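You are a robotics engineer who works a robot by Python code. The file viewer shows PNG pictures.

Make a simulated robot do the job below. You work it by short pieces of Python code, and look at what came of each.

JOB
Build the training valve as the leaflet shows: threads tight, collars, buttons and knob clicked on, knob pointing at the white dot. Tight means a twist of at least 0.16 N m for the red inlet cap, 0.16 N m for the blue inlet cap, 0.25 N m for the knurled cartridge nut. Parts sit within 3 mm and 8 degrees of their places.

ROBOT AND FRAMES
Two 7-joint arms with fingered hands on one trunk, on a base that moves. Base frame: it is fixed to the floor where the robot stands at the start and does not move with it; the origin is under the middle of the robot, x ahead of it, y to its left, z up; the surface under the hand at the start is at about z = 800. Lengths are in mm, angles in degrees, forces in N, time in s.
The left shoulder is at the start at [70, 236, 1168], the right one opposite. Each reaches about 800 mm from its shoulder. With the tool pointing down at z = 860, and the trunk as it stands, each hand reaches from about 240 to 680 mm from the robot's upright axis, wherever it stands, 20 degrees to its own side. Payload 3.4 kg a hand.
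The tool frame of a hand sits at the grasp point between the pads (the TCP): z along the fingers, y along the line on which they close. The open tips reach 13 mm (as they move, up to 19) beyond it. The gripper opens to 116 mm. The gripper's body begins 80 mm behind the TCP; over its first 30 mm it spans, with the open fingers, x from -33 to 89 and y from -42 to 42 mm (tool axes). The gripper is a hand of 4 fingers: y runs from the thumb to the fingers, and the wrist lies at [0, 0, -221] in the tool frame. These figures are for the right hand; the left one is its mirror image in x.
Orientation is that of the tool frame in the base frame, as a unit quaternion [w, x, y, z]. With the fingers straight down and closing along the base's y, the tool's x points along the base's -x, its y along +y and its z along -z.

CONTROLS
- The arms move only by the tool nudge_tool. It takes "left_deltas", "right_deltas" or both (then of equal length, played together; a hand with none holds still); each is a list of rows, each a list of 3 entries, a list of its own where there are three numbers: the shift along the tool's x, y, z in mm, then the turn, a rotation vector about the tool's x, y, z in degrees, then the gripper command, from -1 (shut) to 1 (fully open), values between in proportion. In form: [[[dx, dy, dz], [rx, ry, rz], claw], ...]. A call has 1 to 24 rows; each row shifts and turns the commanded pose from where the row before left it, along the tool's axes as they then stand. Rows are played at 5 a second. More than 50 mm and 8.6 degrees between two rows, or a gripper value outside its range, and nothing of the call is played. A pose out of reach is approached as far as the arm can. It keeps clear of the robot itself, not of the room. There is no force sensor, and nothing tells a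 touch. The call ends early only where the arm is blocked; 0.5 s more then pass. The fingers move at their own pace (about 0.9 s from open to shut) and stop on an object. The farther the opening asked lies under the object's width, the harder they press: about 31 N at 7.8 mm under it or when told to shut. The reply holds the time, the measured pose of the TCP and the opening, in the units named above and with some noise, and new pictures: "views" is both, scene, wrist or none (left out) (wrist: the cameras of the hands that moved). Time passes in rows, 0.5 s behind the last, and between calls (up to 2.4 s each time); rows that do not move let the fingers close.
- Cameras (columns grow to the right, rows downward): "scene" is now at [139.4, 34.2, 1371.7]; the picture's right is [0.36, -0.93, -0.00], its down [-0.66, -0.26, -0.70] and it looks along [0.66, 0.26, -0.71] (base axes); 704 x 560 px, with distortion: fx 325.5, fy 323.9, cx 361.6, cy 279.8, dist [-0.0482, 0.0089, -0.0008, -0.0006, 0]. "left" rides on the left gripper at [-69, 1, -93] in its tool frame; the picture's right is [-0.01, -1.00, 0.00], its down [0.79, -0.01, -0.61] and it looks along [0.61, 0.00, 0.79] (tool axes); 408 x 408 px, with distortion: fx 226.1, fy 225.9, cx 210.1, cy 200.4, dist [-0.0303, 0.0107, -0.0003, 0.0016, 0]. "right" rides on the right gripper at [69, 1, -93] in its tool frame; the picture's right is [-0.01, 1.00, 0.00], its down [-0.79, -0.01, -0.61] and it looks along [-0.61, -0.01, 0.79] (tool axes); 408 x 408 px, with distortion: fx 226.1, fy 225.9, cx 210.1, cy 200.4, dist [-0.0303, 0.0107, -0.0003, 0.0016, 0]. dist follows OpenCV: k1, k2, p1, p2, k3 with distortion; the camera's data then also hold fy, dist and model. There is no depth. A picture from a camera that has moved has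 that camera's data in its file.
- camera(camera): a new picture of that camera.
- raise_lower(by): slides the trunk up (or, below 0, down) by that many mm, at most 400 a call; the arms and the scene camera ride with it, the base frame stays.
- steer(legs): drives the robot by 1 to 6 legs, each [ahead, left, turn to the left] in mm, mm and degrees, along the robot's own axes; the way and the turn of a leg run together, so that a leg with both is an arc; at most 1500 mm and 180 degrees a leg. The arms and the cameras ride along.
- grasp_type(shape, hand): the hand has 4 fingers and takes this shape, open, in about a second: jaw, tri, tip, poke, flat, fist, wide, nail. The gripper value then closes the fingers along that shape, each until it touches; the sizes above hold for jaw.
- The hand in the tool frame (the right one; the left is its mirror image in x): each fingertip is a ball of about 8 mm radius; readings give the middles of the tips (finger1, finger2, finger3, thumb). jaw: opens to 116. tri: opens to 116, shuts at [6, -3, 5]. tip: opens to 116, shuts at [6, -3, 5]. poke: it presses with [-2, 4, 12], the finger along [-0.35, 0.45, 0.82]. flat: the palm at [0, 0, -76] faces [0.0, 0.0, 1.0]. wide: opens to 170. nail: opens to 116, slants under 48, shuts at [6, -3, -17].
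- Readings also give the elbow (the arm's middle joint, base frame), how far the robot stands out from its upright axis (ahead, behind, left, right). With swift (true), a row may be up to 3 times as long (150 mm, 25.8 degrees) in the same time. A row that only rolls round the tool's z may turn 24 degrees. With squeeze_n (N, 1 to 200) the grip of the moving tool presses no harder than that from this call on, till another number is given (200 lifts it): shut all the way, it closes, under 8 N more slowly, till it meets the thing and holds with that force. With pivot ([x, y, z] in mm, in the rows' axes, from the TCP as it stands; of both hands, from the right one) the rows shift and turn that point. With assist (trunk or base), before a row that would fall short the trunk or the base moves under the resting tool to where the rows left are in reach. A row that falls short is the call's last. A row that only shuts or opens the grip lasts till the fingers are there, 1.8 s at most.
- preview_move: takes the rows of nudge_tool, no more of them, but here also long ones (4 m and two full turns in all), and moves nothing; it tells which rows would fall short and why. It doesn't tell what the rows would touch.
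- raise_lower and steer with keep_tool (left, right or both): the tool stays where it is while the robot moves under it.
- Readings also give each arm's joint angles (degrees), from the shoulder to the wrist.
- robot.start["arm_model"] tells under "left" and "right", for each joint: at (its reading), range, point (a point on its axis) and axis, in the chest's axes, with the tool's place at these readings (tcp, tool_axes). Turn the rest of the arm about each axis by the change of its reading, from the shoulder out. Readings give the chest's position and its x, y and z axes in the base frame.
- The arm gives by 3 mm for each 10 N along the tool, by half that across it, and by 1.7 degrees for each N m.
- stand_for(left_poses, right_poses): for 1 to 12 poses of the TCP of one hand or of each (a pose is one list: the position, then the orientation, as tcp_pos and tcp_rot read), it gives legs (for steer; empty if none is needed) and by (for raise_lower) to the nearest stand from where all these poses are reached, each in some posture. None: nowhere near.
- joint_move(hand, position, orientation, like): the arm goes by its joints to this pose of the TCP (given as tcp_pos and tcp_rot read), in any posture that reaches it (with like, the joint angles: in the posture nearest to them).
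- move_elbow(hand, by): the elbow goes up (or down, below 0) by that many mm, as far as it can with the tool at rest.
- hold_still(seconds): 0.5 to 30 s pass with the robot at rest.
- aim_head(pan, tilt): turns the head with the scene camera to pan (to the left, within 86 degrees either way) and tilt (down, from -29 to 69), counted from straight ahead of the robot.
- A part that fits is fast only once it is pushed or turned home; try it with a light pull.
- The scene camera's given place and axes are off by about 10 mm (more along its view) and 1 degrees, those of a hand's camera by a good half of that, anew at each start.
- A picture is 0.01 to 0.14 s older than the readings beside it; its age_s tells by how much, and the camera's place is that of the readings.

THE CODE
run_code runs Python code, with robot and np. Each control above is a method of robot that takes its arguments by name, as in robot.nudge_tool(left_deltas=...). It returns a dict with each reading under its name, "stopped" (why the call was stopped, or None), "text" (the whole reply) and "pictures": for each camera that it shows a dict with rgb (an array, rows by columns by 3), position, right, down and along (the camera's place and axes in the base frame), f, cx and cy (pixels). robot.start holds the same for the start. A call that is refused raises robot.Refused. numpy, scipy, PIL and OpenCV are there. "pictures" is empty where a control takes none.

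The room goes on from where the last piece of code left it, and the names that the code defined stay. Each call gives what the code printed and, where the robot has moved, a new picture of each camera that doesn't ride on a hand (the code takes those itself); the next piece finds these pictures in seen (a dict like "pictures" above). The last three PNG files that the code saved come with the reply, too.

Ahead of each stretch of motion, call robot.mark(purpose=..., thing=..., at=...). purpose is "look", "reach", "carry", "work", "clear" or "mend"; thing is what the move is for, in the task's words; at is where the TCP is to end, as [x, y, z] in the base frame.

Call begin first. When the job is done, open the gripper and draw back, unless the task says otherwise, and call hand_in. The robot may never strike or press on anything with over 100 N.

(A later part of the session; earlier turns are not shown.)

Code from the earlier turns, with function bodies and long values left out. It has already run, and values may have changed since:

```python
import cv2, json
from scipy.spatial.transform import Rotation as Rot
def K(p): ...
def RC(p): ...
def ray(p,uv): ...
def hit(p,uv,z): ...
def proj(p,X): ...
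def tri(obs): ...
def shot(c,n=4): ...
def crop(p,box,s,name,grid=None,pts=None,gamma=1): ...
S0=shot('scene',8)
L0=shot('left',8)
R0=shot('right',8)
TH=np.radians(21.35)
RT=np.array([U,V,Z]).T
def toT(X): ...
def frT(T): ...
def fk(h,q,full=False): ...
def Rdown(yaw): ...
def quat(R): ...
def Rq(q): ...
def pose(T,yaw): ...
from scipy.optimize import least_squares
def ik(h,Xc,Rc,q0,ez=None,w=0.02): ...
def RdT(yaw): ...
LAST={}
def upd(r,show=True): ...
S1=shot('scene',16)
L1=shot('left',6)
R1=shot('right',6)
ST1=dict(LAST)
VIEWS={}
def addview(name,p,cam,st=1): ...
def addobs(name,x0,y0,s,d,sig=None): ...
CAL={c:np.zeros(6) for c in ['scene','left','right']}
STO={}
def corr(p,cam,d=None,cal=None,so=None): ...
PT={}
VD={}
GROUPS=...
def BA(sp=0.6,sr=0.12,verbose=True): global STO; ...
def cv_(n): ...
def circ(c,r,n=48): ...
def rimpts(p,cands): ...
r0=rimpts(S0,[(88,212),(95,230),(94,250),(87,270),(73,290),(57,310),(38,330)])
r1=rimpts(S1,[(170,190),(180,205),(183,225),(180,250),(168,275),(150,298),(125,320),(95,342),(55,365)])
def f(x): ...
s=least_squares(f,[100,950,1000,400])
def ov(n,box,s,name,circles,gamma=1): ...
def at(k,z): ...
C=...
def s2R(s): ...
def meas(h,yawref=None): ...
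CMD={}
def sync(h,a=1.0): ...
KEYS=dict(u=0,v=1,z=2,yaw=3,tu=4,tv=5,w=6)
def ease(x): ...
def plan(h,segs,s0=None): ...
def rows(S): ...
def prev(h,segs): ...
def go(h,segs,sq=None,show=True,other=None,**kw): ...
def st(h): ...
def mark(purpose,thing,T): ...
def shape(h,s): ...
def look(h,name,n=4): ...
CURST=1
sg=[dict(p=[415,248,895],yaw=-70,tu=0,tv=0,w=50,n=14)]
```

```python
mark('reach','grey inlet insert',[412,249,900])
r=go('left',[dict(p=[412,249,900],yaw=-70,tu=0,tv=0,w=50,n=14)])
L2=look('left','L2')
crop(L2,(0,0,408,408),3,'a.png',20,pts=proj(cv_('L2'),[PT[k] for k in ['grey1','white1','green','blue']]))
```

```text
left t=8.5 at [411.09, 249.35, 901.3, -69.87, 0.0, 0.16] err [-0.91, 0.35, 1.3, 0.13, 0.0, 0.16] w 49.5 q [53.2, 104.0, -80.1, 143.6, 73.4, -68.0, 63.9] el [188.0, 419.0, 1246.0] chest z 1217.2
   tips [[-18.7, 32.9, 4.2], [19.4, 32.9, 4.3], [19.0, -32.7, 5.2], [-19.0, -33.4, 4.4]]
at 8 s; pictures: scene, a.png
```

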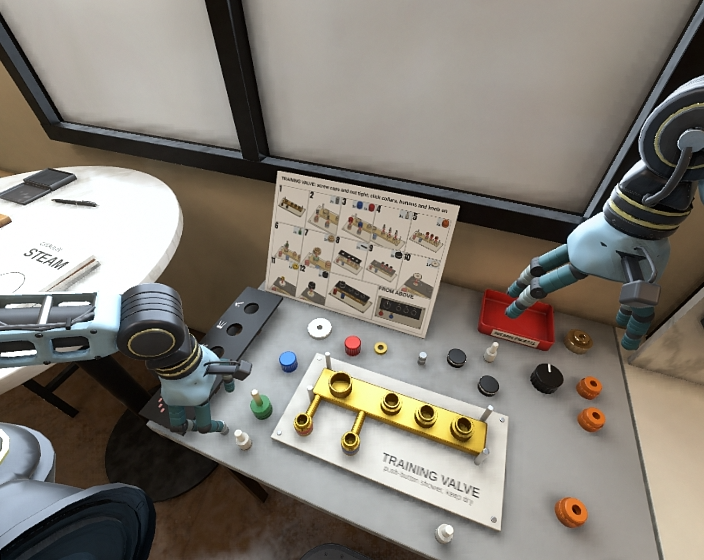

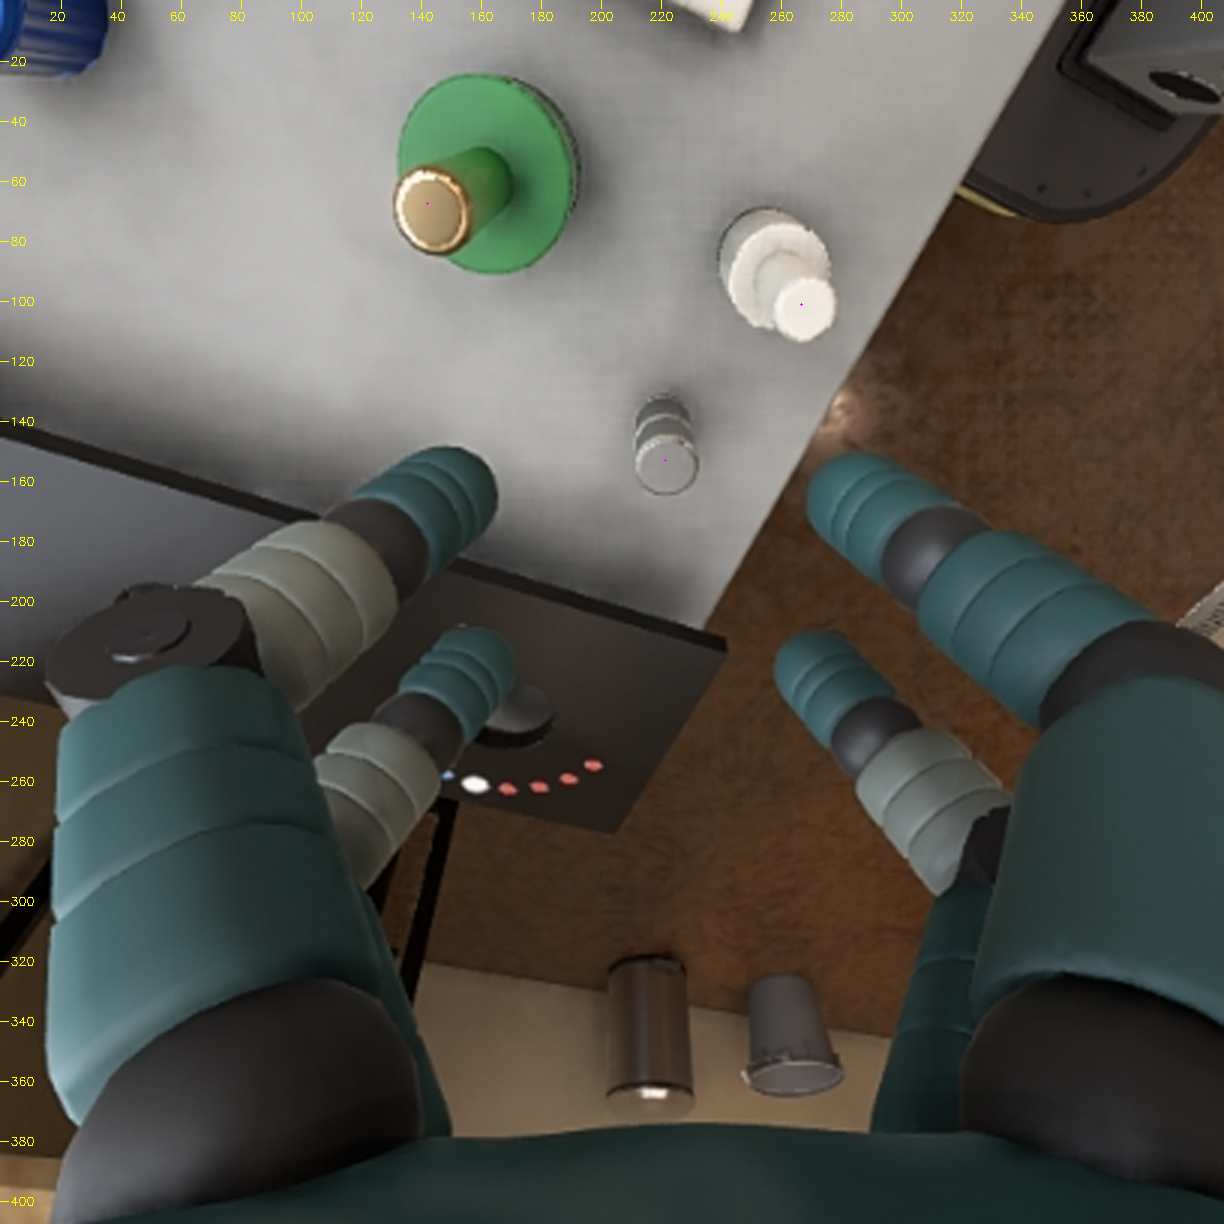

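```python
addobs('L2',0,0,3,dict(green=(432,209),white1=(804,308),grey1=(666,465)))
BA()
for k in ['grey1','white1','green','inR','inB']: print(k,toT(PT[k]))
def tcp_for(T,off,yaw,tu=0,tv=0):
    # TCP (table axes) so that tool point off lies at T
    return np.array(T[:3],float)-RT.T@s2R([0,0,0,yaw,tu,tv])@np.array(off,float)
g=toT(PT['grey1'])
p=tcp_for([g[0],g[1],856],[-19,0,5],-70);print(p)
sync('left',0.5)
mark('reach','grey inlet insert',p)
r=go('left',[dict(p=p,yaw=-70,tu=0,tv=0,w=27,n=5)])
L3=look('left','L3')
crop(L3,(100,50,320,270),5,'a.png',20,pts=proj(cv_('L3'),[PT[k] for k in ['grey1','white1','green','blue']]))
```

```text
S0 rms 0.21 vd [-0.29, -0.19, 0.32, -0.03, 0.03, -0.04] {}
L0 rms 0.14 vd [-0.01, -0.07, 0.24, 0.0, 0.03, -0.01] {}
R0 rms 0.34 vd [0.25, 0.22, -0.07, 0.04, -0.05, 0.0] {}
S1 rms 0.24 vd [0.17, 0.26, -0.34, 0.03, -0.03, 0.02] {}
L1 rms 0.17 vd [-0.03, 0.08, -0.15, -0.0, -0.04, 0.02] {}
R1 rms 0.20 vd [-0.14, -0.3, 0.06, -0.05, 0.02, -0.01] {}
L2 rms 0.09 vd [0.04, -0.01, -0.07, -0.02, -0.01, 0.01] {}
scene [-0.47, 4.85, -1.38, 0.24, 0.8, -0.02] sd [2.65, 2.64, 2.84, 0.18, 0.23, 0.21]
left [-1.72, -0.19, -1.42, 0.29, 0.38, -0.07] sd [1.45, 2.14, 2.31, 0.24, 0.21, 0.23]
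right [-0.01, 0.43, 0.64, -0.09, -0.06, 0.12] sd [2.67, 2.6, 2.57, 0.22, 0.24, 0.23]
{0: array([-0.5, -0.4,  0. ])}
grey1 [401.  253.4 831.7]
white1 [394.9 203.4 857.6]
green [459.8 207.5 879.1]
inR [457.2 116.7 849.2]
inB [457.1  26.4 849.2]
[394.5 271.2 861. ]
left t=10.1 at [394.36, 270.81, 861.2, -69.87, 0.0, 0.16] err [-0.14, -0.41, 0.2, 0.13, 0.0, 0.16] w 26.8 q [48.1, 105.5, -86.0, 140.2, 66.6, -59.0, 62.0] el [189.0, 420.0, 1251.0] chest z 1217.2
   tips [[-18.6, 20.8, 4.7], [18.8, 20.8, 4.5], [19.5, -20.8, 3.8], [-19.4, -20.9, 5.3]]
at 10 s; pictures: scene, a.png
```

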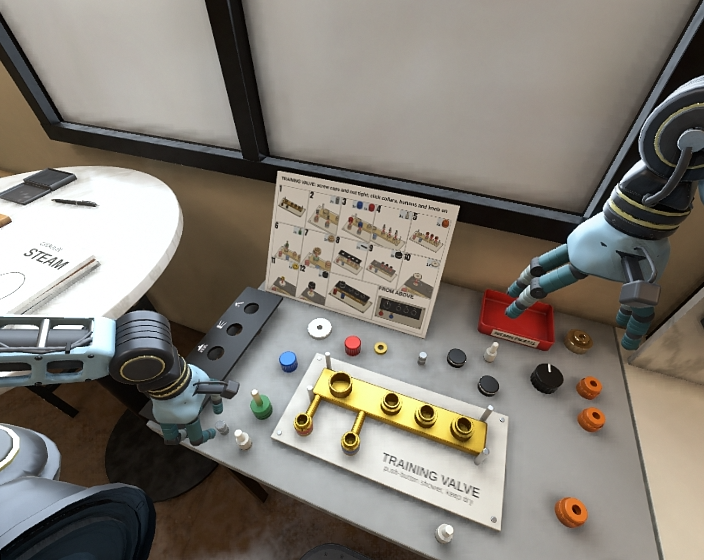

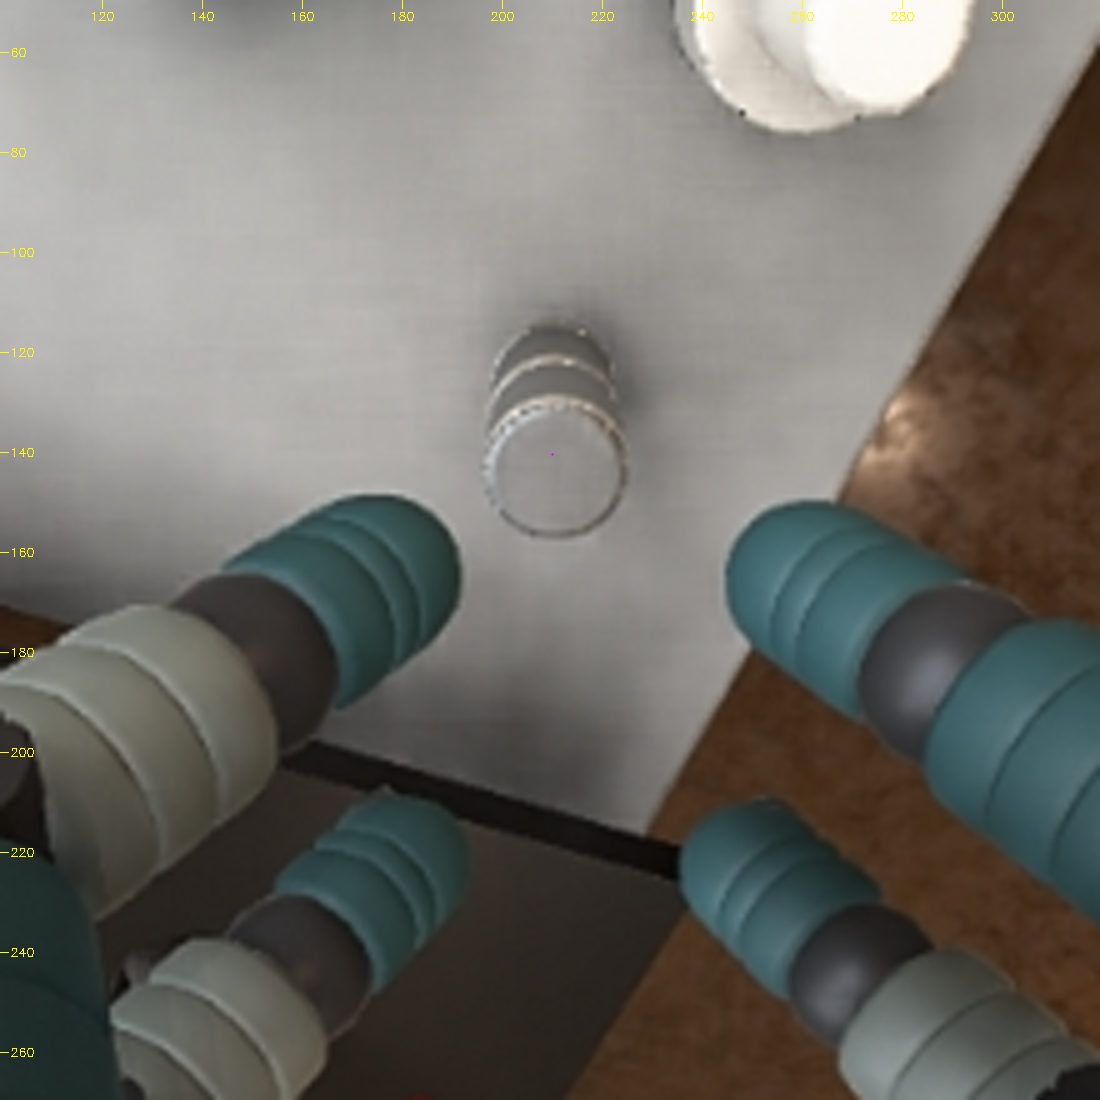

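```python
from scipy.ndimage import map_coordinates
VIEWS['L1']['tcp']=(np.array(ST1['left_tcp_pos']),Rq(ST1['left_tcp_rot']));VIEWS['R1']['tcp']=(np.array(ST1['right_tcp_pos']),Rq(ST1['right_tcp_rot']))
VIEWS['L0']['tcp']=(np.array(robot.start['left_tcp_pos']),Rq(robot.start['left_tcp_rot']));VIEWS['R0']['tcp']=(np.array(robot.start['right_tcp_pos']),Rq(robot.start['right_tcp_rot']))
NOM={}
def nominal():
  for h in ['left','right']:
    os_=[];Rs=[]
    for n,v in VIEWS.items():
        if v['cam']==h and 'tcp' in v:
            t,R=v['tcp'];os_.append(R.T@(v['p']['position']-t));Rs.append(R.T@RC(v['p']))
    Rm=Rot.from_matrix(Rs).mean().as_matrix();q=dict(L0);q['position']=np.mean(os_,0);q['right'],q['down'],q['along']=Rm.T;NOM[h]=q
nominal()
print({h:(NOM[h]['position'],np.round(RC(NOM[h]).T,4).tolist()) for h in NOM})
def toolcam(h,cal=None): return corr(NOM[h],h,None,cal)
TIPS=[]
def tipedges(n,w,span=70,which=(0,1,2,3),zt=4.7):
    v=VIEWS[n];h=v['cam'];a=v['p']['rgb'].astype(float);q=toolcam(h);sx=-1 if h=='left' else 1;out=[]
    te=((a[...,1]+a[...,2])/2-a[...,0])
    y=w/2+8
    for i,c in enumerate([(19*sx,y,zt),(-19*sx,y,zt),(-19*sx,-y,zt),(19*sx,-y,zt)]):
        if i not in which: continue
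        c=np.array(c,float);uv=proj(q,c)[0];rp=226*8/np.linalg.norm(c-q['position'])
        back=c+np.array([0,np.sign(c[1])*(14 if w<70 else 2),-14]);d=uv-proj(q,back)[0];a0=np.arctan2(d[1],d[0]);E=[]
        for an in a0+np.radians(np.linspace(-span,span,15)):
            rr=np.arange(rp-9,rp+10,0.1);xs=uv[0]+rr*np.cos(an);ys=uv[1]+rr*np.sin(an)
            pr=map_coordinates(te,[ys,xs],order=1);g=np.gradient(cv2.GaussianBlur(pr[None],(0,0),5)[0]);j=np.argmin(g[5:-5])+5
            E.append((xs[j],ys[j]))
        TIPS.append((h,c,np.array(E),n));out+=E
    return out
e3=tipedges('L3',26.4);e2=tipedges('L2',49.8);e1=tipedges('L1',116);e4=tipedges('R1',116);e5=tipedges('R0',116)
crop(L3,(100,100,320,270),5,'a.png',20,pts=e3);crop(R1,(0,120,408,270),3,'b.png',20,pts=e4,gamma=.6);crop(L1,(0,120,408,270),3,'c.png',20,pts=e1)
def rays(q,E):
    nn=cv2.undistortPoints(np.array(E,float)[None],K(q),np.array(q['dist'],float))[0];d=np.c_[nn,np.ones(len(nn))]@RC(q).T;return d/np.linalg.norm(d,axis=1)[:,None]
for h,c,E,n in TIPS:
    q=toolcam(h);D=rays(q,E)
    f=lambda x:np.linalg.norm(np.cross(D,np.array([x[0],x[1],c[2]])-q['position']),axis=1)-x[2]
    s=least_squares(f,[c[0],c[1],8],loss='soft_l1',f_scale=.2);print(n,c,np.round(s.x,2).tolist(),np.round(np.abs(s.fun).mean(),2))
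```

```text
{'left': (array([-67.7,   1.4, -90.9]), [[-0.0078, -1.0, -0.0001], [0.7943, -0.0061, -0.6075], [0.6074, -0.0048, 0.7943]]), 'right': (array([ 68.9,   0.9, -93.3]), [[-0.0073, 1.0, 0.0011], [-0.7947, -0.0051, -0.607], [-0.607, -0.0053, 0.7947]])}
L3 [-19.   21.2   4.7] [-17.54, 21.19, 6.39] 0.0
L3 [19.  21.2  4.7] [19.92, 20.97, 6.81] 0.0
L3 [ 19.  -21.2   4.7] [19.28, -20.79, 8.54] 0.0
L3 [-19.  -21.2   4.7] [-18.89, -21.1, 8.15] 0.0
L2 [-19.   32.9   4.7] [-17.62, 32.96, 6.47] 0.0
L2 [19.  32.9  4.7] [19.82, 32.75, 6.95] 0.0
L2 [ 19.  -32.9   4.7] [18.96, -32.95, 7.93] 0.0
L2 [-19.  -32.9   4.7] [-18.73, -32.68, 8.36] 0.0
L1 [-19.   66.    4.7] [-17.81, 65.8, 6.73] 0.0
L1 [19.  66.   4.7] [19.66, 65.63, 7.19] 0.0
L1 [ 19.  -66.    4.7] [18.84, -66.26, 7.7] 0.0
L1 [-19.  -66.    4.7] [-18.84, -65.85, 8.21] 0.0
R1 [19.  66.   4.7] [18.81, 65.82, 8.26] 0.0
R1 [-19.   66.    4.7] [-19.16, 65.72, 8.32] 0.0
R1 [-19.  -66.    4.7] [-18.5, -66.25, 8.6] 0.0
R1 [ 19.  -66.    4.7] [19.17, -66.02, 8.18] 0.0
R0 [19.  66.   4.7] [18.75, 65.75, 8.35] 0.0
R0 [-19.   66.    4.7] [-19.15, 65.74, 8.3] 0.0
R0 [-19.  -66.    4.7] [-18.53, -66.24, 8.57] 0.0
R0 [ 19.  -66.    4.7] [19.11, -66.01, 8.11] 0.0
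at 10 s; pictures: a.png, b.png, c.png
```

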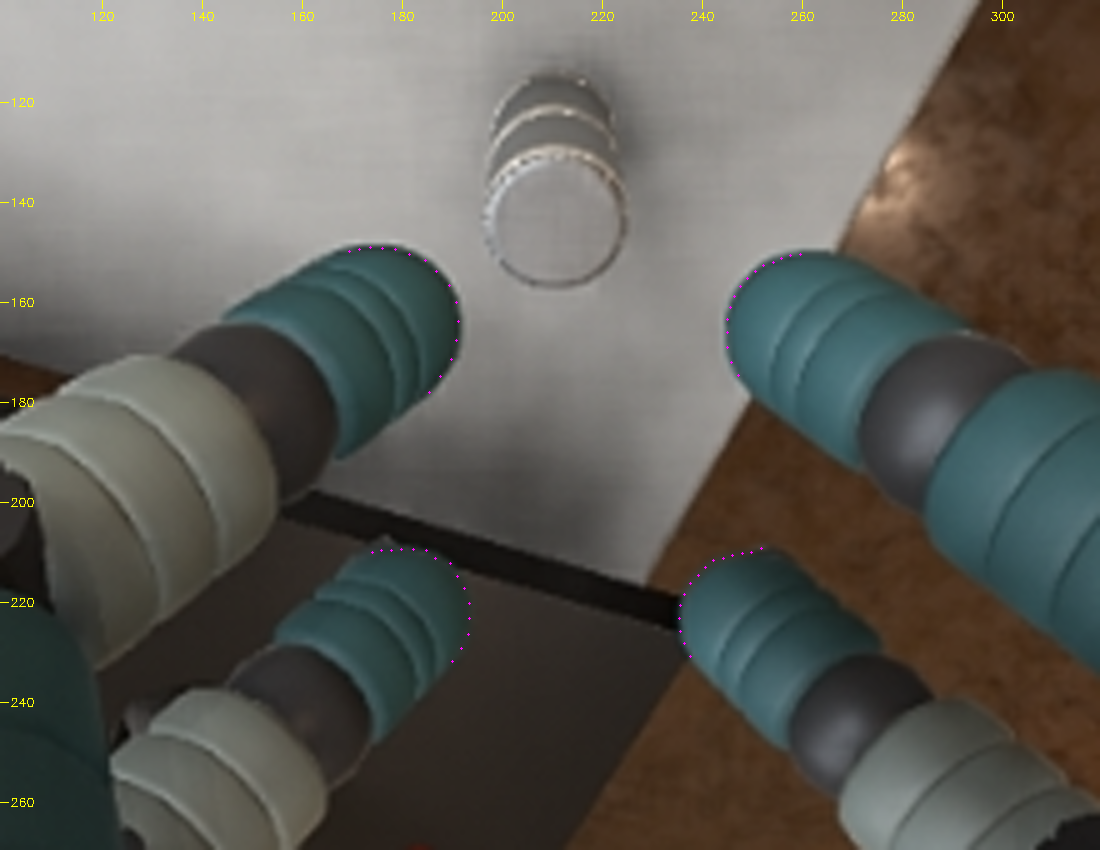

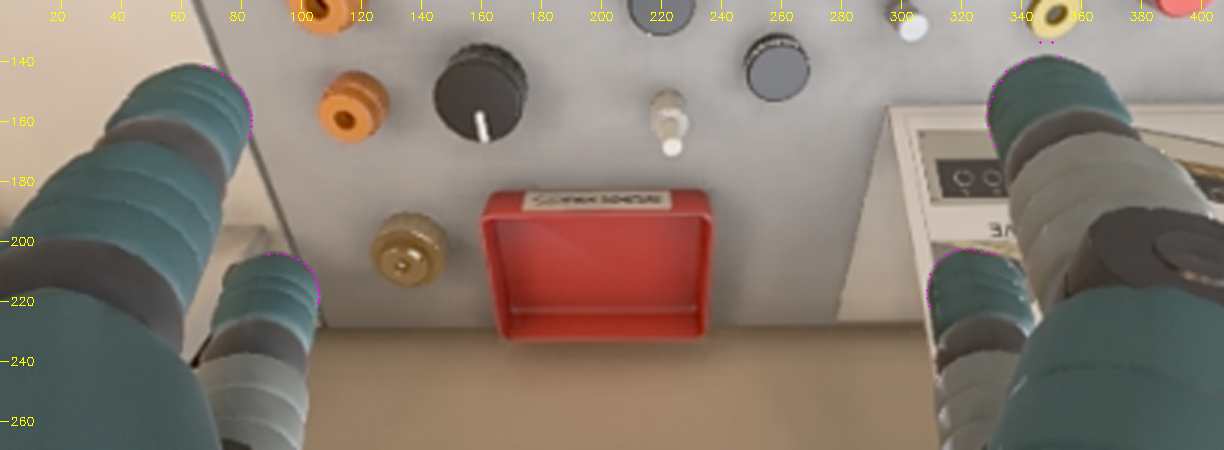

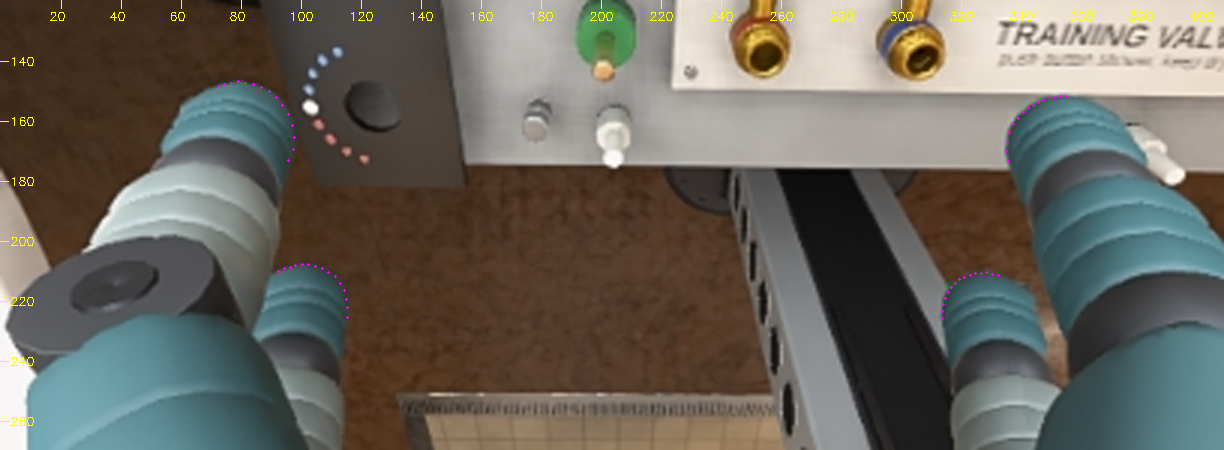

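```python
for n,v in VIEWS.items():
    if 'tcp' in v:
        t,R=v['tcp'];print(n,np.round(R.T@(v['p']['position']-t),2).tolist(),np.round(np.degrees(Rot.from_matrix(RC(NOM[v['cam']]).T@R.T@RC(v['p'])).as_rotvec()),2).tolist())
for h in ['left','right']:
    def f(x):
        q=toolcam(h,x[:6]);e=[]
        for hh,c,E,n in TIPS:
            if hh==h: e+=list((np.linalg.norm(np.cross(rays(q,E),c-q['position']),axis=1)-x[6])/0.3)
        return np.array(e+list(x[:3]/4)+list(x[3:6]/.4))
    s=least_squares(f,[0,0,0,0,0,0,8],loss='soft_l1');print(h,np.round(s.x,2).tolist(),np.abs(s.fun).mean()*.3,toolcam(h,s.x[:6])['position'],np.round(np.sqrt(np.diag(np.linalg.inv(s.jac.T@s.jac))),2).tolist())
```

```text
L0 [-67.8, 2.18, -91.2] [-0.0, -0.04, -0.04]
R0 [69.69, -0.44, -93.36] [0.02, 0.02, -0.1]
L1 [-67.54, 3.05, -91.5] [-0.11, 0.11, -0.06]
R1 [68.14, 2.15, -93.14] [-0.02, -0.02, 0.1]
L2 [-68.49, 0.93, -90.57] [0.07, -0.04, 0.06]
L3 [-66.94, -0.37, -90.37] [0.04, -0.02, 0.04]
left [1.36, -1.83, -1.93, -0.13, -0.21, -0.04, 6.6] 0.22572881555695043 [-70.3   0.1 -91.3] [1.2, 0.99, 1.06, 0.4, 0.43, 0.35, 0.27]
right [1.24, 2.34, -3.15, -0.12, 0.02, 0.02, 7.49] 0.08752846459942482 [ 69.    2.1 -97.2] [1.2, 1.55, 2.8, 0.41, 0.39, 0.4, 0.52]
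at 10 s; pictures: none, as the robot has not moved
```

```python
def fitc(q,X,r,search=3,a0=0,a1=360,n=48,sign=0,fixr=False,ch=None,it=3):
    """fit a horizontal circle (z fixed) to edges; angles in table axes; sign +1: brighter outside"""
    if isinstance(q,str): q=cv_(q)
    A=q['rgb'].astype(float); X=np.array(X,float); an=np.radians(np.linspace(a0,a1,n,endpoint=False))+TH
    dirs=np.c_[np.cos(an),np.sin(an),0*an]; x=np.array([X[0],X[1],r])
    for k in range(it):
        c=np.array([x[0],x[1],X[2]]);p0=proj(q,c+x[2]*dirs);p1=proj(q,c+(x[2]+.5)*dirs)
        tn=proj(q,c+x[2]*np.c_[np.cos(an+.01),np.sin(an+.01),0*an])-p0;nr=np.c_[tn[:,1],-tn[:,0]];nr/=np.linalg.norm(nr,axis=1)[:,None];nr*=np.sign(((p1-p0)*nr).sum(1))[:,None]
        sr=search if k==0 else max(1.2,search/2)
        ts=np.arange(-sr-1.5,sr+1.5,0.1);E=[];W=[]
        for p,nn in zip(p0,nr):
            if not(2<p[0]<A.shape[1]-3 and 2<p[1]<A.shape[0]-3): continue
            pr=np.array([map_coordinates(A[...,j],[p[1]+ts*nn[1],p[0]+ts*nn[0]],order=1) for j in range(3)])
            g=np.gradient(cv2.GaussianBlur(pr,(25,1),4),axis=1)
            g=np.array(ch)@g if ch is not None else (np.linalg.norm(g,axis=0) if sign==0 else sign*g.sum(0))
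            j=np.argmax(g[15:-15])+15;E.append(p+ts[j]*nn);W.append(max(g[j],0))
        E=np.array(E);W=np.sqrt(np.clip(np.array(W)/(np.median(W)+1e-9),0,1.5))
        D=rays(q,E);Hh=q['position']+D*((X[2]-q['position'][2])/D[:,2])[:,None]
        f=lambda y:W*(np.linalg.norm(Hh[:,:2]-y[:2],axis=1)-(r if fixr else y[2]))
        s=least_squares(f,x,loss='cauchy',f_scale=.2);x=s.x
        if fixr: x[2]=r
    c=np.array([x[0],x[1],X[2]])
    return dict(c=c,T=toT(c),r=x[2],uv=proj(q,c)[0],res=np.median(np.abs(s.fun)),E=E)
def autoobs(n,k,r,sig=0.3,**kw):
    o=fitc(n,PT[k],r,**kw);VIEWS[n]['obs'][k]=(*o['uv'],sig);print(n,k,'T',np.round(o['T'],2).tolist(),'r %.2f res %.2f'%(o['r'],o['res']),'was',toT(PT[k]));return o
def BA(sp=0.55,sr=0.1,verbose=True):
    global STO
    nominal()
    cnt={}
    for v in VIEWS.values():
        for k in v['obs']: cnt[k]=cnt.get(k,0)+1
    names=[k for k in cnt if cnt[k]>=2]; vn=[n for n in VIEWS if any(k in names for k in VIEWS[n]['obs'])]; cams=list(CAL); sts=sorted({VIEWS[n]['st'] for n in vn}-{1})
    for k in names:
        if k not in PT: PT[k]=tri([(cv_(n),np.array(v['obs'][k][:2])) for n,v in VIEWS.items() if k in v['obs']])[0]
    x0=np.concatenate([np.concatenate([CAL[c] for c in cams]),np.concatenate([VD.get(n,np.zeros(6)) for n in vn]),np.concatenate([STO.get(s,np.zeros(3)) for s in sts]),np.concatenate([PT[k] for k in names])])
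    def un(x):
        i=0;cal={};vd={};so={}
        for c in cams: cal[c]=x[i:i+6];i+=6
        for n in vn: vd[n]=x[i:i+6];i+=6
        for s in sts: so[s]=x[i:i+3];i+=3
        return cal,vd,so,dict(zip(names,x[i:].reshape(-1,3)))
    TP={h:(np.concatenate([rays(NOM[h],E)@RC(NOM[h]) for hh,c,E,n in TIPS if hh==h]),np.concatenate([np.tile(c,(len(E),1)) for hh,c,E,n in TIPS if hh==h])) for h in ['left','right']}
    def f(x,rep=False):
        cal,vd,so,pt=un(x);e=[]
        for n in vn:
            v=VIEWS[n];ks=[k for k in v['obs'] if k in pt]
            q=corr(v['p'],v['cam'],vd[n],cal[v['cam']],so.get(v['st']))
            o=np.array([v['obs'][k] for k in ks]);d=proj(q,[pt[k] for k in ks])-o[:,:2]
            e+=list((d/o[:,2:]).ravel())
            if rep and (rep==2 or n in vn[-3:] or np.abs(d).max()>1.2): print(n,'rms %.2f'%np.sqrt((d**2).mean()),'vd',np.round(vd[n],2).tolist(),{k:np.round(dd,1).tolist() for k,dd in zip(ks,d) if np.abs(dd).max()>1.2})
            e+=list(vd[n][:3]/sp)+list(vd[n][3:]/sr)
        for c in cams:
            s=(7,0.7) if c=='scene' else (4,0.4)
            e+=list(cal[c][:3]/s[0])+list(cal[c][3:]/s[1])
        for h,(Dc,Cc) in TP.items():
            q=toolcam(h,cal[h]);rs=np.linalg.norm(np.cross(Dc@RC(q).T,Cc-q['position']),axis=1)-8
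            e+=list(np.clip(rs,-1.5,1.5)/(0.3*np.sqrt(len(rs)/12)))
            if rep: print(h,'tips res mean %.2f sd %.2f'%(rs.mean(),rs.std()))
        for s in sts: e+=list(so[s]/np.array([2,2,.15]))
        for g in GROUPS:
            zs=np.array([pt[k][2] for k in g if k in pt])
            if len(zs): e+=list((zs-zs.mean())/0.2)
        return np.array(e)
    s=least_squares(f,x0,loss='soft_l1',f_scale=2,x_scale='jac',max_nfev=8)
    cal,vd,so,pt=un(s.x);CAL.update(cal);VD.update(vd);STO=so;PT.update(pt)
    if verbose:
        f(s.x,verbose)
        cov=np.linalg.inv(s.jac.T@s.jac);sd=np.sqrt(np.diag(cov))
        for i,c in enumerate(cams): print(c,np.round(CAL[c],2).tolist(),'sd',np.round(sd[6*i:6*i+6],2).tolist())
        print(so)
o1=autoobs('L3','grey1',7.3,search=5);o2=autoobs('L2','grey1',7.3);o3=autoobs('L2','white1',6);o4=autoobs('L3','white1',6,search=6);o5=autoobs('L2','green',6)
crop(L3,(170,10,320,170),6,'a.png',20,pts=np.r_[o1['E'],o4['E']]);crop(L2,(120,20,300,180),6,'b.png',20,pts=np.r_[o2['E'],o3['E'],o5['E']])
BA(verbose=2)
def intool(n,X):
    q=cv_(n);t=toolcam(VIEWS[n]['cam']);return t['position']+RC(t)@(RC(q).T@(np.array(X)-q['position']))
for k in ['grey1','white1','green','inR','inB','bFL']: print(k,toT(PT[k]))
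print(intool('L3',PT['grey1']))
```

```text
L3 grey1 T [403.34, 253.48, 831.72] r 3.09 res 0.00 was [401.  253.4 831.7]
L2 grey1 T [401.39, 253.38, 831.72] r 7.37 res 0.00 was [401.  253.4 831.7]
L2 white1 T [394.46, 203.4, 857.56] r 6.00 res 0.00 was [394.9 203.4 857.6]
L3 white1 T [396.33, 203.44, 857.56] r 6.57 res 0.00 was [394.9 203.4 857.6]
L2 green T [460.02, 207.46, 879.08] r 4.70 res 0.00 was [459.8 207.5 879.1]
Traceback (most recent call last):
  File "code17", line 74, in <module>
    BA(verbose=2)
    ~~^^^^^^^^^^^
  File "code17", line 65, in BA
    s=least_squares(f,x0,loss='soft_l1',f_scale=2,x_scale='jac',max_nfev=8)
  File "code17", line 57, in f
    q=toolcam(h,cal[h]);rs=np.linalg.norm(np.cross(Dc@RC(q).T,Cc-q['position']),axis=1)-8
                                          ~~~~~~~~^^^^^^^^^^^^^^^^^^^^^^^^^^^^^
ValueError: shape mismatch: objects cannot be broadcast to a single shape.  Mismatch is between arg 0 with shape (12,) and arg 1 with shape (180,).
at 10 s; pictures: a.png, b.png
```

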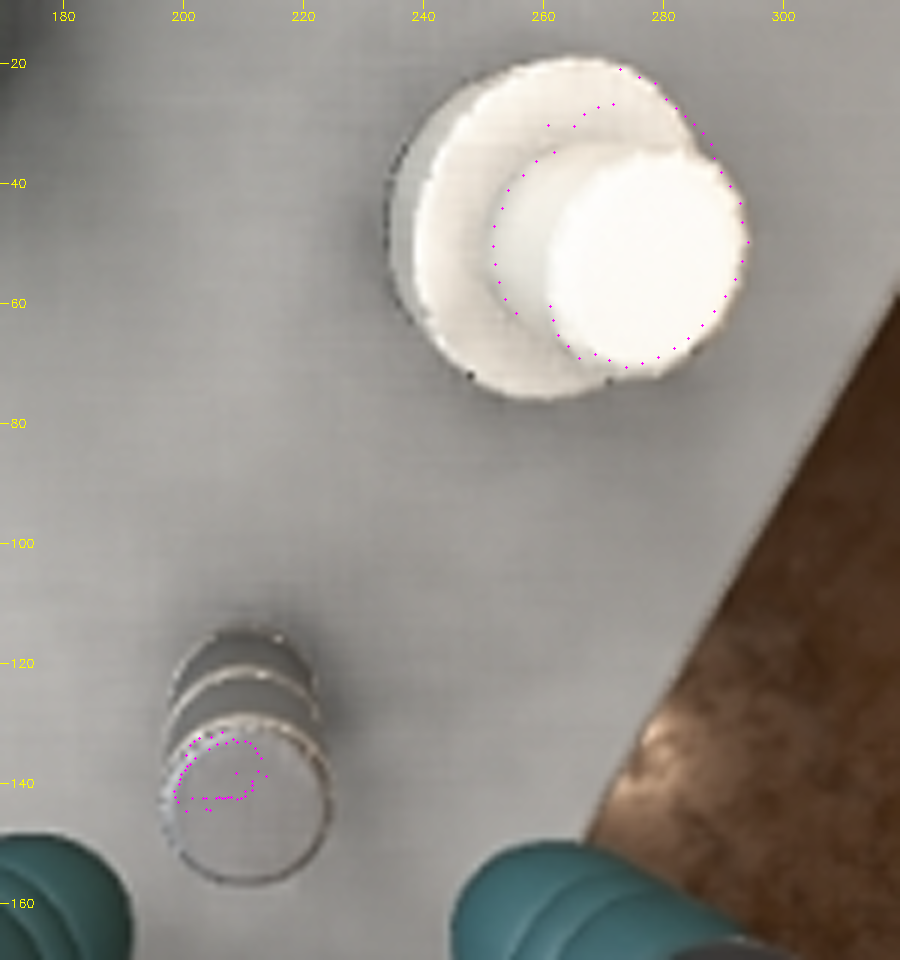

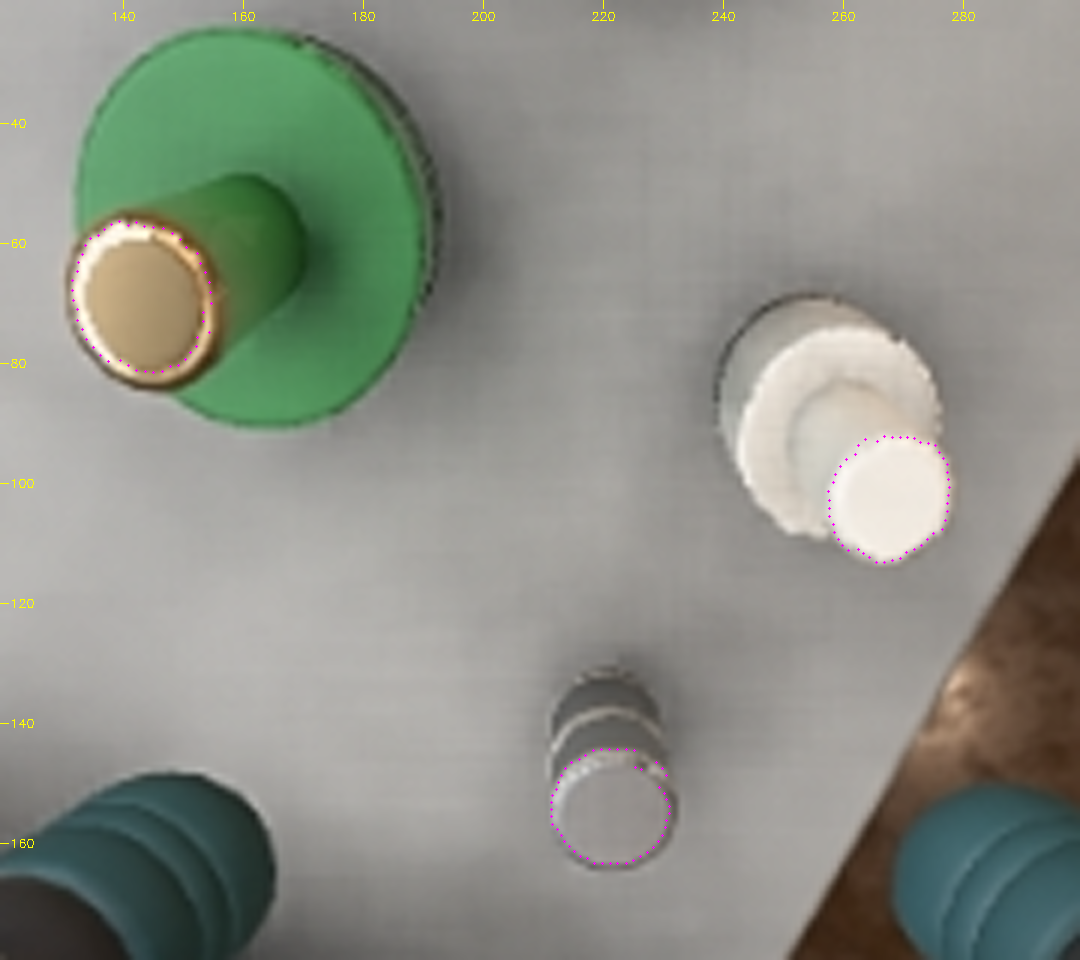

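```python
def rays(q,E):
    nn=cv2.undistortPoints(np.array(E,float).reshape(-1,1,2),K(q),np.array(q['dist'],float)).reshape(-1,2);d=np.c_[nn,np.ones(len(nn))]@RC(q).T;return d/np.linalg.norm(d,axis=1)[:,None]
for h,c,E,n in TIPS:
    q=toolcam(h);D=rays(q,E)
    f=lambda x:np.linalg.norm(np.cross(D,np.array([x[0],x[1],c[2]])-q['position']),axis=1)-x[2]
    s=least_squares(f,[c[0],c[1],8],loss='soft_l1',f_scale=.2);print(n,c,np.round(s.x,2).tolist(),np.round(np.abs(s.fun).mean(),2))
o1=autoobs('L3','grey1',7.3,search=5);o2=autoobs('L2','grey1',7.3);o3=autoobs('L2','white1',6);o4=autoobs('L3','white1',6,search=6);o5=autoobs('L2','green',5)
crop(L3,(170,10,320,170),6,'a.png',20,pts=np.r_[o1['E'],o4['E']])
BA(verbose=2)
def intool(n,X):
    q=cv_(n);t=toolcam(VIEWS[n]['cam']);return t['position']+RC(t)@(RC(q).T@(np.array(X)-q['position']))
for k in ['grey1','white1','green','inR','inB','bFL']: print(k,toT(PT[k]))
print(intool('L3',PT['grey1']))
```

```text
L3 [-19.   21.2   4.7] [-16.81, 18.53, 7.47] 0.11
L3 [19.  21.2  4.7] [20.81, 19.1, 7.9] 0.12
L3 [ 19.  -21.2   4.7] [21.31, -21.34, 8.07] 0.1
L3 [-19.  -21.2   4.7] [-16.7, -21.94, 7.3] 0.04
L2 [-19.   32.9   4.7] [-16.77, 31.26, 7.47] 0.11
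L2 [19.  32.9  4.7] [20.49, 31.6, 7.64] 0.07
L2 [ 19.  -32.9   4.7] [20.69, -33.81, 7.62] 0.05
L2 [-19.  -32.9   4.7] [-16.55, -33.88, 7.63] 0.04
L1 [-19.   66.    4.7] [-17.06, 64.75, 7.86] 0.11
L1 [19.  66.   4.7] [20.52, 65.2, 8.07] 0.08
L1 [ 19.  -66.    4.7] [20.91, -67.57, 7.69] 0.08
L1 [-19.  -66.    4.7] [-16.05, -67.98, 7.97] 0.04
R1 [19.  66.   4.7] [18.87, 67.5, 9.42] 0.4
R1 [-19.   66.    4.7] [-18.9, 65.4, 7.96] 0.14
R1 [-19.  -66.    4.7] [-19.0, -69.93, 8.18] 0.05
R1 [ 19.  -66.    4.7] [19.35, -70.66, 8.58] 0.04
R0 [19.  66.   4.7] [19.24, 65.97, 8.43] 0.13
R0 [-19.   66.    4.7] [-19.04, 65.6, 7.94] 0.13
R0 [-19.  -66.    4.7] [-18.82, -69.86, 7.99] 0.06
R0 [ 19.  -66.    4.7] [19.47, -70.25, 8.23] 0.03
L3 grey1 T [399.9, 254.94, 831.72] r 8.52 res 0.16 was [401.  253.4 831.7]
L2 grey1 T [400.82, 253.15, 831.72] r 8.19 res 0.15 was [401.  253.4 831.7]
L2 white1 T [394.63, 203.62, 857.56] r 5.68 res 0.12 was [394.9 203.4 857.6]
L3 white1 T [394.15, 204.76, 857.56] r 5.77 res 0.09 was [394.9 203.4 857.6]
L2 green T [459.73, 207.91, 879.08] r 5.17 res 0.05 was [459.8 207.5 879.1]
S0 rms 0.21 vd [-0.25, -0.15, 0.32, -0.03, 0.03, -0.04] {}
L0 rms 0.17 vd [-0.29, -0.18, 0.41, -0.02, 0.08, 0.02] {}
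R0 rms 0.33 vd [0.27, 0.1, -0.05, 0.01, -0.05, -0.0] {}
S1 rms 0.24 vd [0.17, 0.27, -0.3, 0.04, -0.03, 0.02] {}
L1 rms 0.17 vd [-0.2, -0.22, 0.12, -0.05, -0.01, 0.05] {}
R1 rms 0.20 vd [-0.09, -0.48, 0.05, -0.07, 0.01, -0.02] {}
L2 rms 0.14 vd [-0.19, 0.15, 0.27, 0.05, 0.08, 0.02] {}
L3 rms 0.39 vd [0.47, -0.55, -0.17, -0.09, -0.05, -0.0] {}
left tips res mean -0.37 sd 1.00
right tips res mean -0.87 sd 1.42
scene [-0.49, 4.81, -1.35, 0.24, 0.8, -0.01] sd [1.72, 1.61, 1.19, 0.16, 0.16, 0.12]
left [-2.1, -0.98, -1.47, 0.32, 0.32, -0.03] sd [0.37, 0.39, 0.44, 0.16, 0.14, 0.12]
right [0.41, 0.42, 0.72, -0.09, -0.05, 0.15] sd [0.54, 0.42, 0.78, 0.18, 0.19, 0.1]
{0: array([-0.7, -0.5,  0. ])}
grey1 [401.  253.4 831.6]
white1 [395.  203.6 857.5]
green [460.1 207.8 879.1]
inR [457.4 116.9 849.1]
inB [457.2  26.5 849.1]
bFL [420.1 165.7 811.2]
[-18.5   2.1  28.8]
at 10 s; pictures: a.png
```

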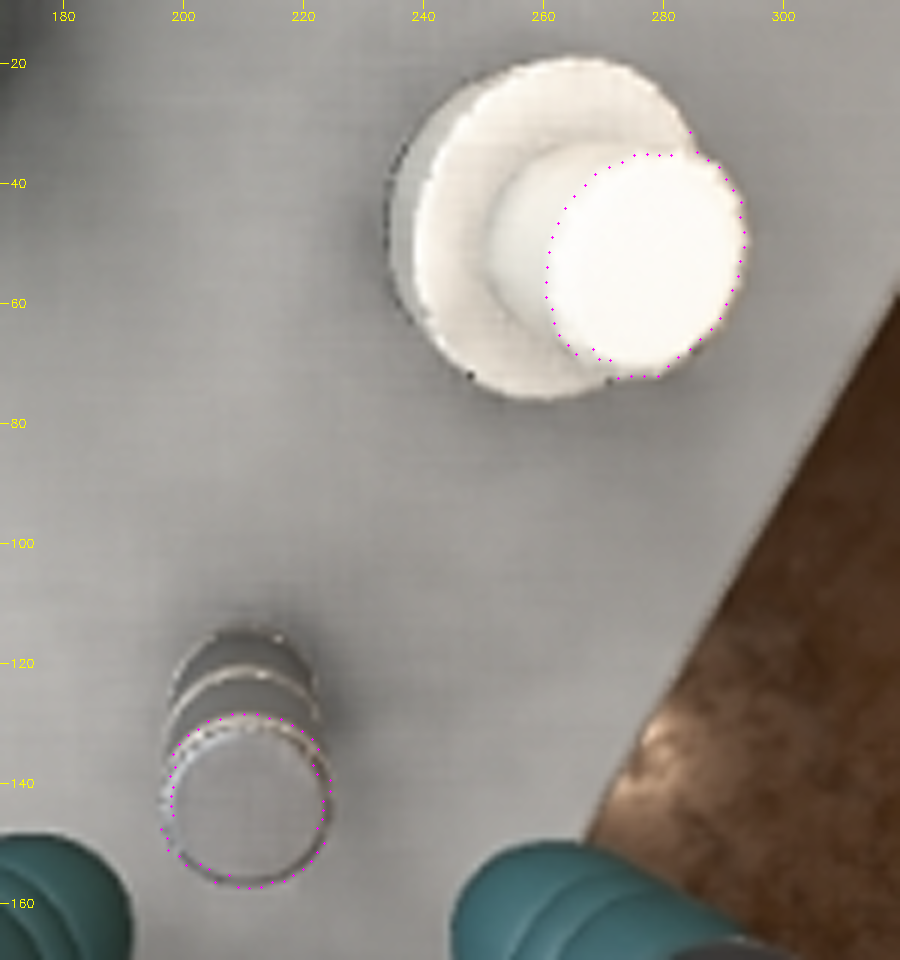

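```python
PAIRS=[]
def mkpairs():
    PAIRS.clear();B={}
    for h,c,E,n in TIPS:
        q=toolcam(h);D=rays(q,E)
        s=least_squares(lambda x:np.r_[np.linalg.norm(np.cross(D,np.array([x[0],x[1],c[2]])-q['position']),axis=1)-x[2],(x[2]-7.8)*1],[c[0],c[1],8],loss='cauchy',f_scale=.15)
        d=RC(q).T@(np.array([s.x[0],s.x[1],c[2]])-q['position']);B.setdefault((h,n,c[0]),[]).append((c,d/np.linalg.norm(d)))
    for (h,n,x),l in B.items():
        if len(l)==2: PAIRS.append((h,n,x,abs(l[0][0][1])*2,l[0][0][2],l[0][1],l[1][1]))
mkpairs()
def pairres(cal):
    e=[]
    for h in ['left','right']:
        q=toolcam(h,cal[h]);R=RC(q);o=q['position'];L=[p for p in PAIRS if p[0]==h];k=np.sqrt(len(L)/2)
        for _,n,x,w,z,d1,d2 in L:
            a,b=R@d1,R@d2;a=o+a*(z-o[2])/a[2];b=o+b*(z-o[2])/b[2];m=(a+b)/2
            e+=[(m[0]-x)/.4/k,m[1]/.3/k,(abs(a[1]-b[1])-w)/1.5/k*(w>100),(a[0]-b[0])/.6/k]
    return e
def BA(sp=0.55,sr=0.1,verbose=True,nf=12):
    global STO
    nominal()
    cnt={}
    for v in VIEWS.values():
        for k in v['obs']: cnt[k]=cnt.get(k,0)+1
    names=[k for k in cnt if cnt[k]>=2]; vn=[n for n in VIEWS if any(k in names for k in VIEWS[n]['obs'])]; cams=list(CAL); sts=sorted({VIEWS[n]['st'] for n in vn}-{1})
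    for k in names:
        if k not in PT: PT[k]=tri([(cv_(n),np.array(v['obs'][k][:2])) for n,v in VIEWS.items() if k in v['obs']])[0]
    x0=np.concatenate([np.concatenate([CAL[c] for c in cams]),np.concatenate([VD.get(n,np.zeros(6)) for n in vn]),np.concatenate([STO.get(s,np.zeros(3)) for s in sts]),np.concatenate([PT[k] for k in names])])
    def un(x):
        i=0;cal={};vd={};so={}
        for c in cams: cal[c]=x[i:i+6];i+=6
        for n in vn: vd[n]=x[i:i+6];i+=6
        for s in sts: so[s]=x[i:i+3];i+=3
        return cal,vd,so,dict(zip(names,x[i:].reshape(-1,3)))
    cache={}
    def f(x,rep=False):
        cal,vd,so,pt=un(x);e=[]
        for n in vn:
            v=VIEWS[n];ks=[k for k in v['obs'] if k in pt];PP=np.array([pt[k] for k in ks]);sv=so.get(v['st'])
            key=np.r_[vd[n],cal[v['cam']],PP.ravel(),sv if sv is not None else []].tobytes()
            o=np.array([v['obs'][k] for k in ks])
            if (n,key) not in cache: cache[n,key]=proj(corr(v['p'],v['cam'],vd[n],cal[v['cam']],sv),PP)-o[:,:2]
            d=cache[n,key]
            e+=list((d/o[:,2:]).ravel())
            if rep and (rep==2 or n in vn[-3:] or np.abs(d).max()>1.2): print(n,'rms %.2f'%np.sqrt((d**2).mean()),'vd',np.round(vd[n],2).tolist(),{k:np.round(dd,1).tolist() for k,dd in zip(ks,d) if np.abs(dd).max()>1.2})
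            e+=list(vd[n][:3]/sp)+list(vd[n][3:]/sr)
        for c in cams:
            s=(7,0.7) if c=='scene' else (4,0.4)
            e+=list(cal[c][:3]/s[0])+list(cal[c][3:]/s[1])
        key=np.r_[cal['left'],cal['right']].tobytes()
        if key not in cache: cache[key]=pairres(cal)
        e+=cache[key]
        if rep==2: print(np.round(np.reshape(cache[key],(-1,4)),1))
        for s in sts: e+=list(so[s]/np.array([2,2,.15]))
        for g in GROUPS:
            zs=np.array([pt[k][2] for k in g if k in pt])
            if len(zs): e+=list((zs-zs.mean())/0.2)
        return np.array(e)
    s=least_squares(f,x0,loss='soft_l1',f_scale=2,x_scale='jac',max_nfev=nf)
    cal,vd,so,pt=un(s.x);CAL.update(cal);VD.update(vd);STO=so;PT.update(pt)
    if verbose:
        f(s.x,verbose)
        cov=np.linalg.inv(s.jac.T@s.jac);sd=np.sqrt(np.diag(cov))
        for i,c in enumerate(cams): print(c,np.round(CAL[c],2).tolist(),'sd',np.round(sd[6*i:6*i+6],2).tolist())
        print(so)
BA(verbose=2,nf=30)
for k in ['grey1','white1','green','inR','inB','bFL','grey2','p3']: print(k,toT(PT[k]))
print(intool('L3',PT['grey1']), toolcam('left')['position'],toolcam('right')['position'])
def toolpose(n):
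    q=cv_(n);t=toolcam(VIEWS[n]['cam']);R=RC(q)@RC(t).T;return toT(q['position']-R@t['position']),RT.T@R
print(toolpose('L3')[0],CMD['left'],toolpose('L2')[0])
```

```text
S0 rms 0.21 vd [-0.28, -0.14, 0.29, -0.02, 0.03, -0.04] {}
L0 rms 0.15 vd [-0.02, -0.16, 0.18, -0.02, 0.02, -0.01] {}
R0 rms 0.33 vd [0.27, 0.28, -0.02, 0.04, -0.04, 0.02] {}
S1 rms 0.24 vd [0.2, 0.23, -0.32, 0.03, -0.03, 0.03] {}
L1 rms 0.17 vd [0.13, -0.11, -0.32, -0.01, -0.07, 0.02] {}
R1 rms 0.20 vd [-0.09, -0.41, 0.12, -0.06, 0.0, 0.0] {}
L2 rms 0.13 vd [-0.4, 0.58, 0.2, 0.06, 0.05, 0.02] {}
L3 rms 0.13 vd [0.17, -0.22, -0.16, -0.02, -0.03, -0.03] {}
[[ 0.6 -0.7 -0.  -0. ]
 [-0.1  0.5 -0.  -0.3]
 [ 0.8 -0.  -0.  -0.1]
 [-0.6  0.2 -0.  -0. ]
 [ 0.8 -0.4 -0.3 -0.5]
 [-0.6 -0.1 -0.1 -0.3]
 [-0.5 -0.5  0.6  0.3]
 [ 0.3  0.2  0.2  0.1]
 [-0.2 -0.2  0.3  0.3]
 [ 0.3  0.3  0.3 -0.1]]
scene [0.3, 4.62, 1.46, 0.28, 0.63, -0.11] sd [1.84, 1.64, 1.07, 0.16, 0.17, 0.13]
left [-3.21, -2.04, -1.55, 0.16, 0.49, -0.21] sd [0.42, 0.44, 0.8, 0.16, 0.15, 0.13]
right [1.86, 0.42, 3.09, -0.19, 0.07, 0.06] sd [0.57, 0.47, 0.73, 0.19, 0.19, 0.1]
{0: array([-0.3, -0.4,  0. ])}
grey1 [402.  253.5 831.5]
white1 [396.4 203.7 857.5]
green [461.2 208.1 878.8]
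inR [458.7 117.5 848.9]
inB [458.9  27.3 848.9]
bFL [421.4 166.1 811.2]
grey2 [672.7 -48.5 831.5]
p3 [ 546.1 -147.6  855.1]
[-19.3   3.   28.9] [-70.2   4.7 -90.9] [ 66.7   2.7 -91.1]
[392.6 270.6 860.4] [394.5 271.2 861.  -70.    0.    0.   27. ] [410.8 249.1 901.2]
at 10 s; pictures: none, as the robot has not moved
```

```python
def rel(h,d):
    return CMD[h][:3]+RT.T@s2R(CMD[h])@np.array(d,float)
p=rel('left',[-0.3,3.0,30.2])
mark('reach','grey inlet insert',p)
r=go('left',[dict(u=p[0],v=p[1],n=2),dict(z=p[2],n=5,ov=2),dict(w=0,n=1)],sq=12)
L4=look('left','L4')
crop(L4,(140,80,300,240),6,'a.png',20)
```

```text
left t=12.7 at [396.52, 271.69, 831.1, -69.87, 0.0, 0.16] err [-0.9, -0.29, 0.3, 0.13, 0.0, 0.16] w 6.3 q [45.5, 100.7, -88.4, 135.8, 62.0, -56.0, 64.2] el [200.0, 424.0, 1235.0] chest z 1217.1
   tips [[-18.9, 14.8, 5.1], [19.0, 5.9, 4.7], [19.5, -7.4, 5.0], [-18.8, -13.4, 5.2]]
at 13 s; pictures: scene, a.png
```

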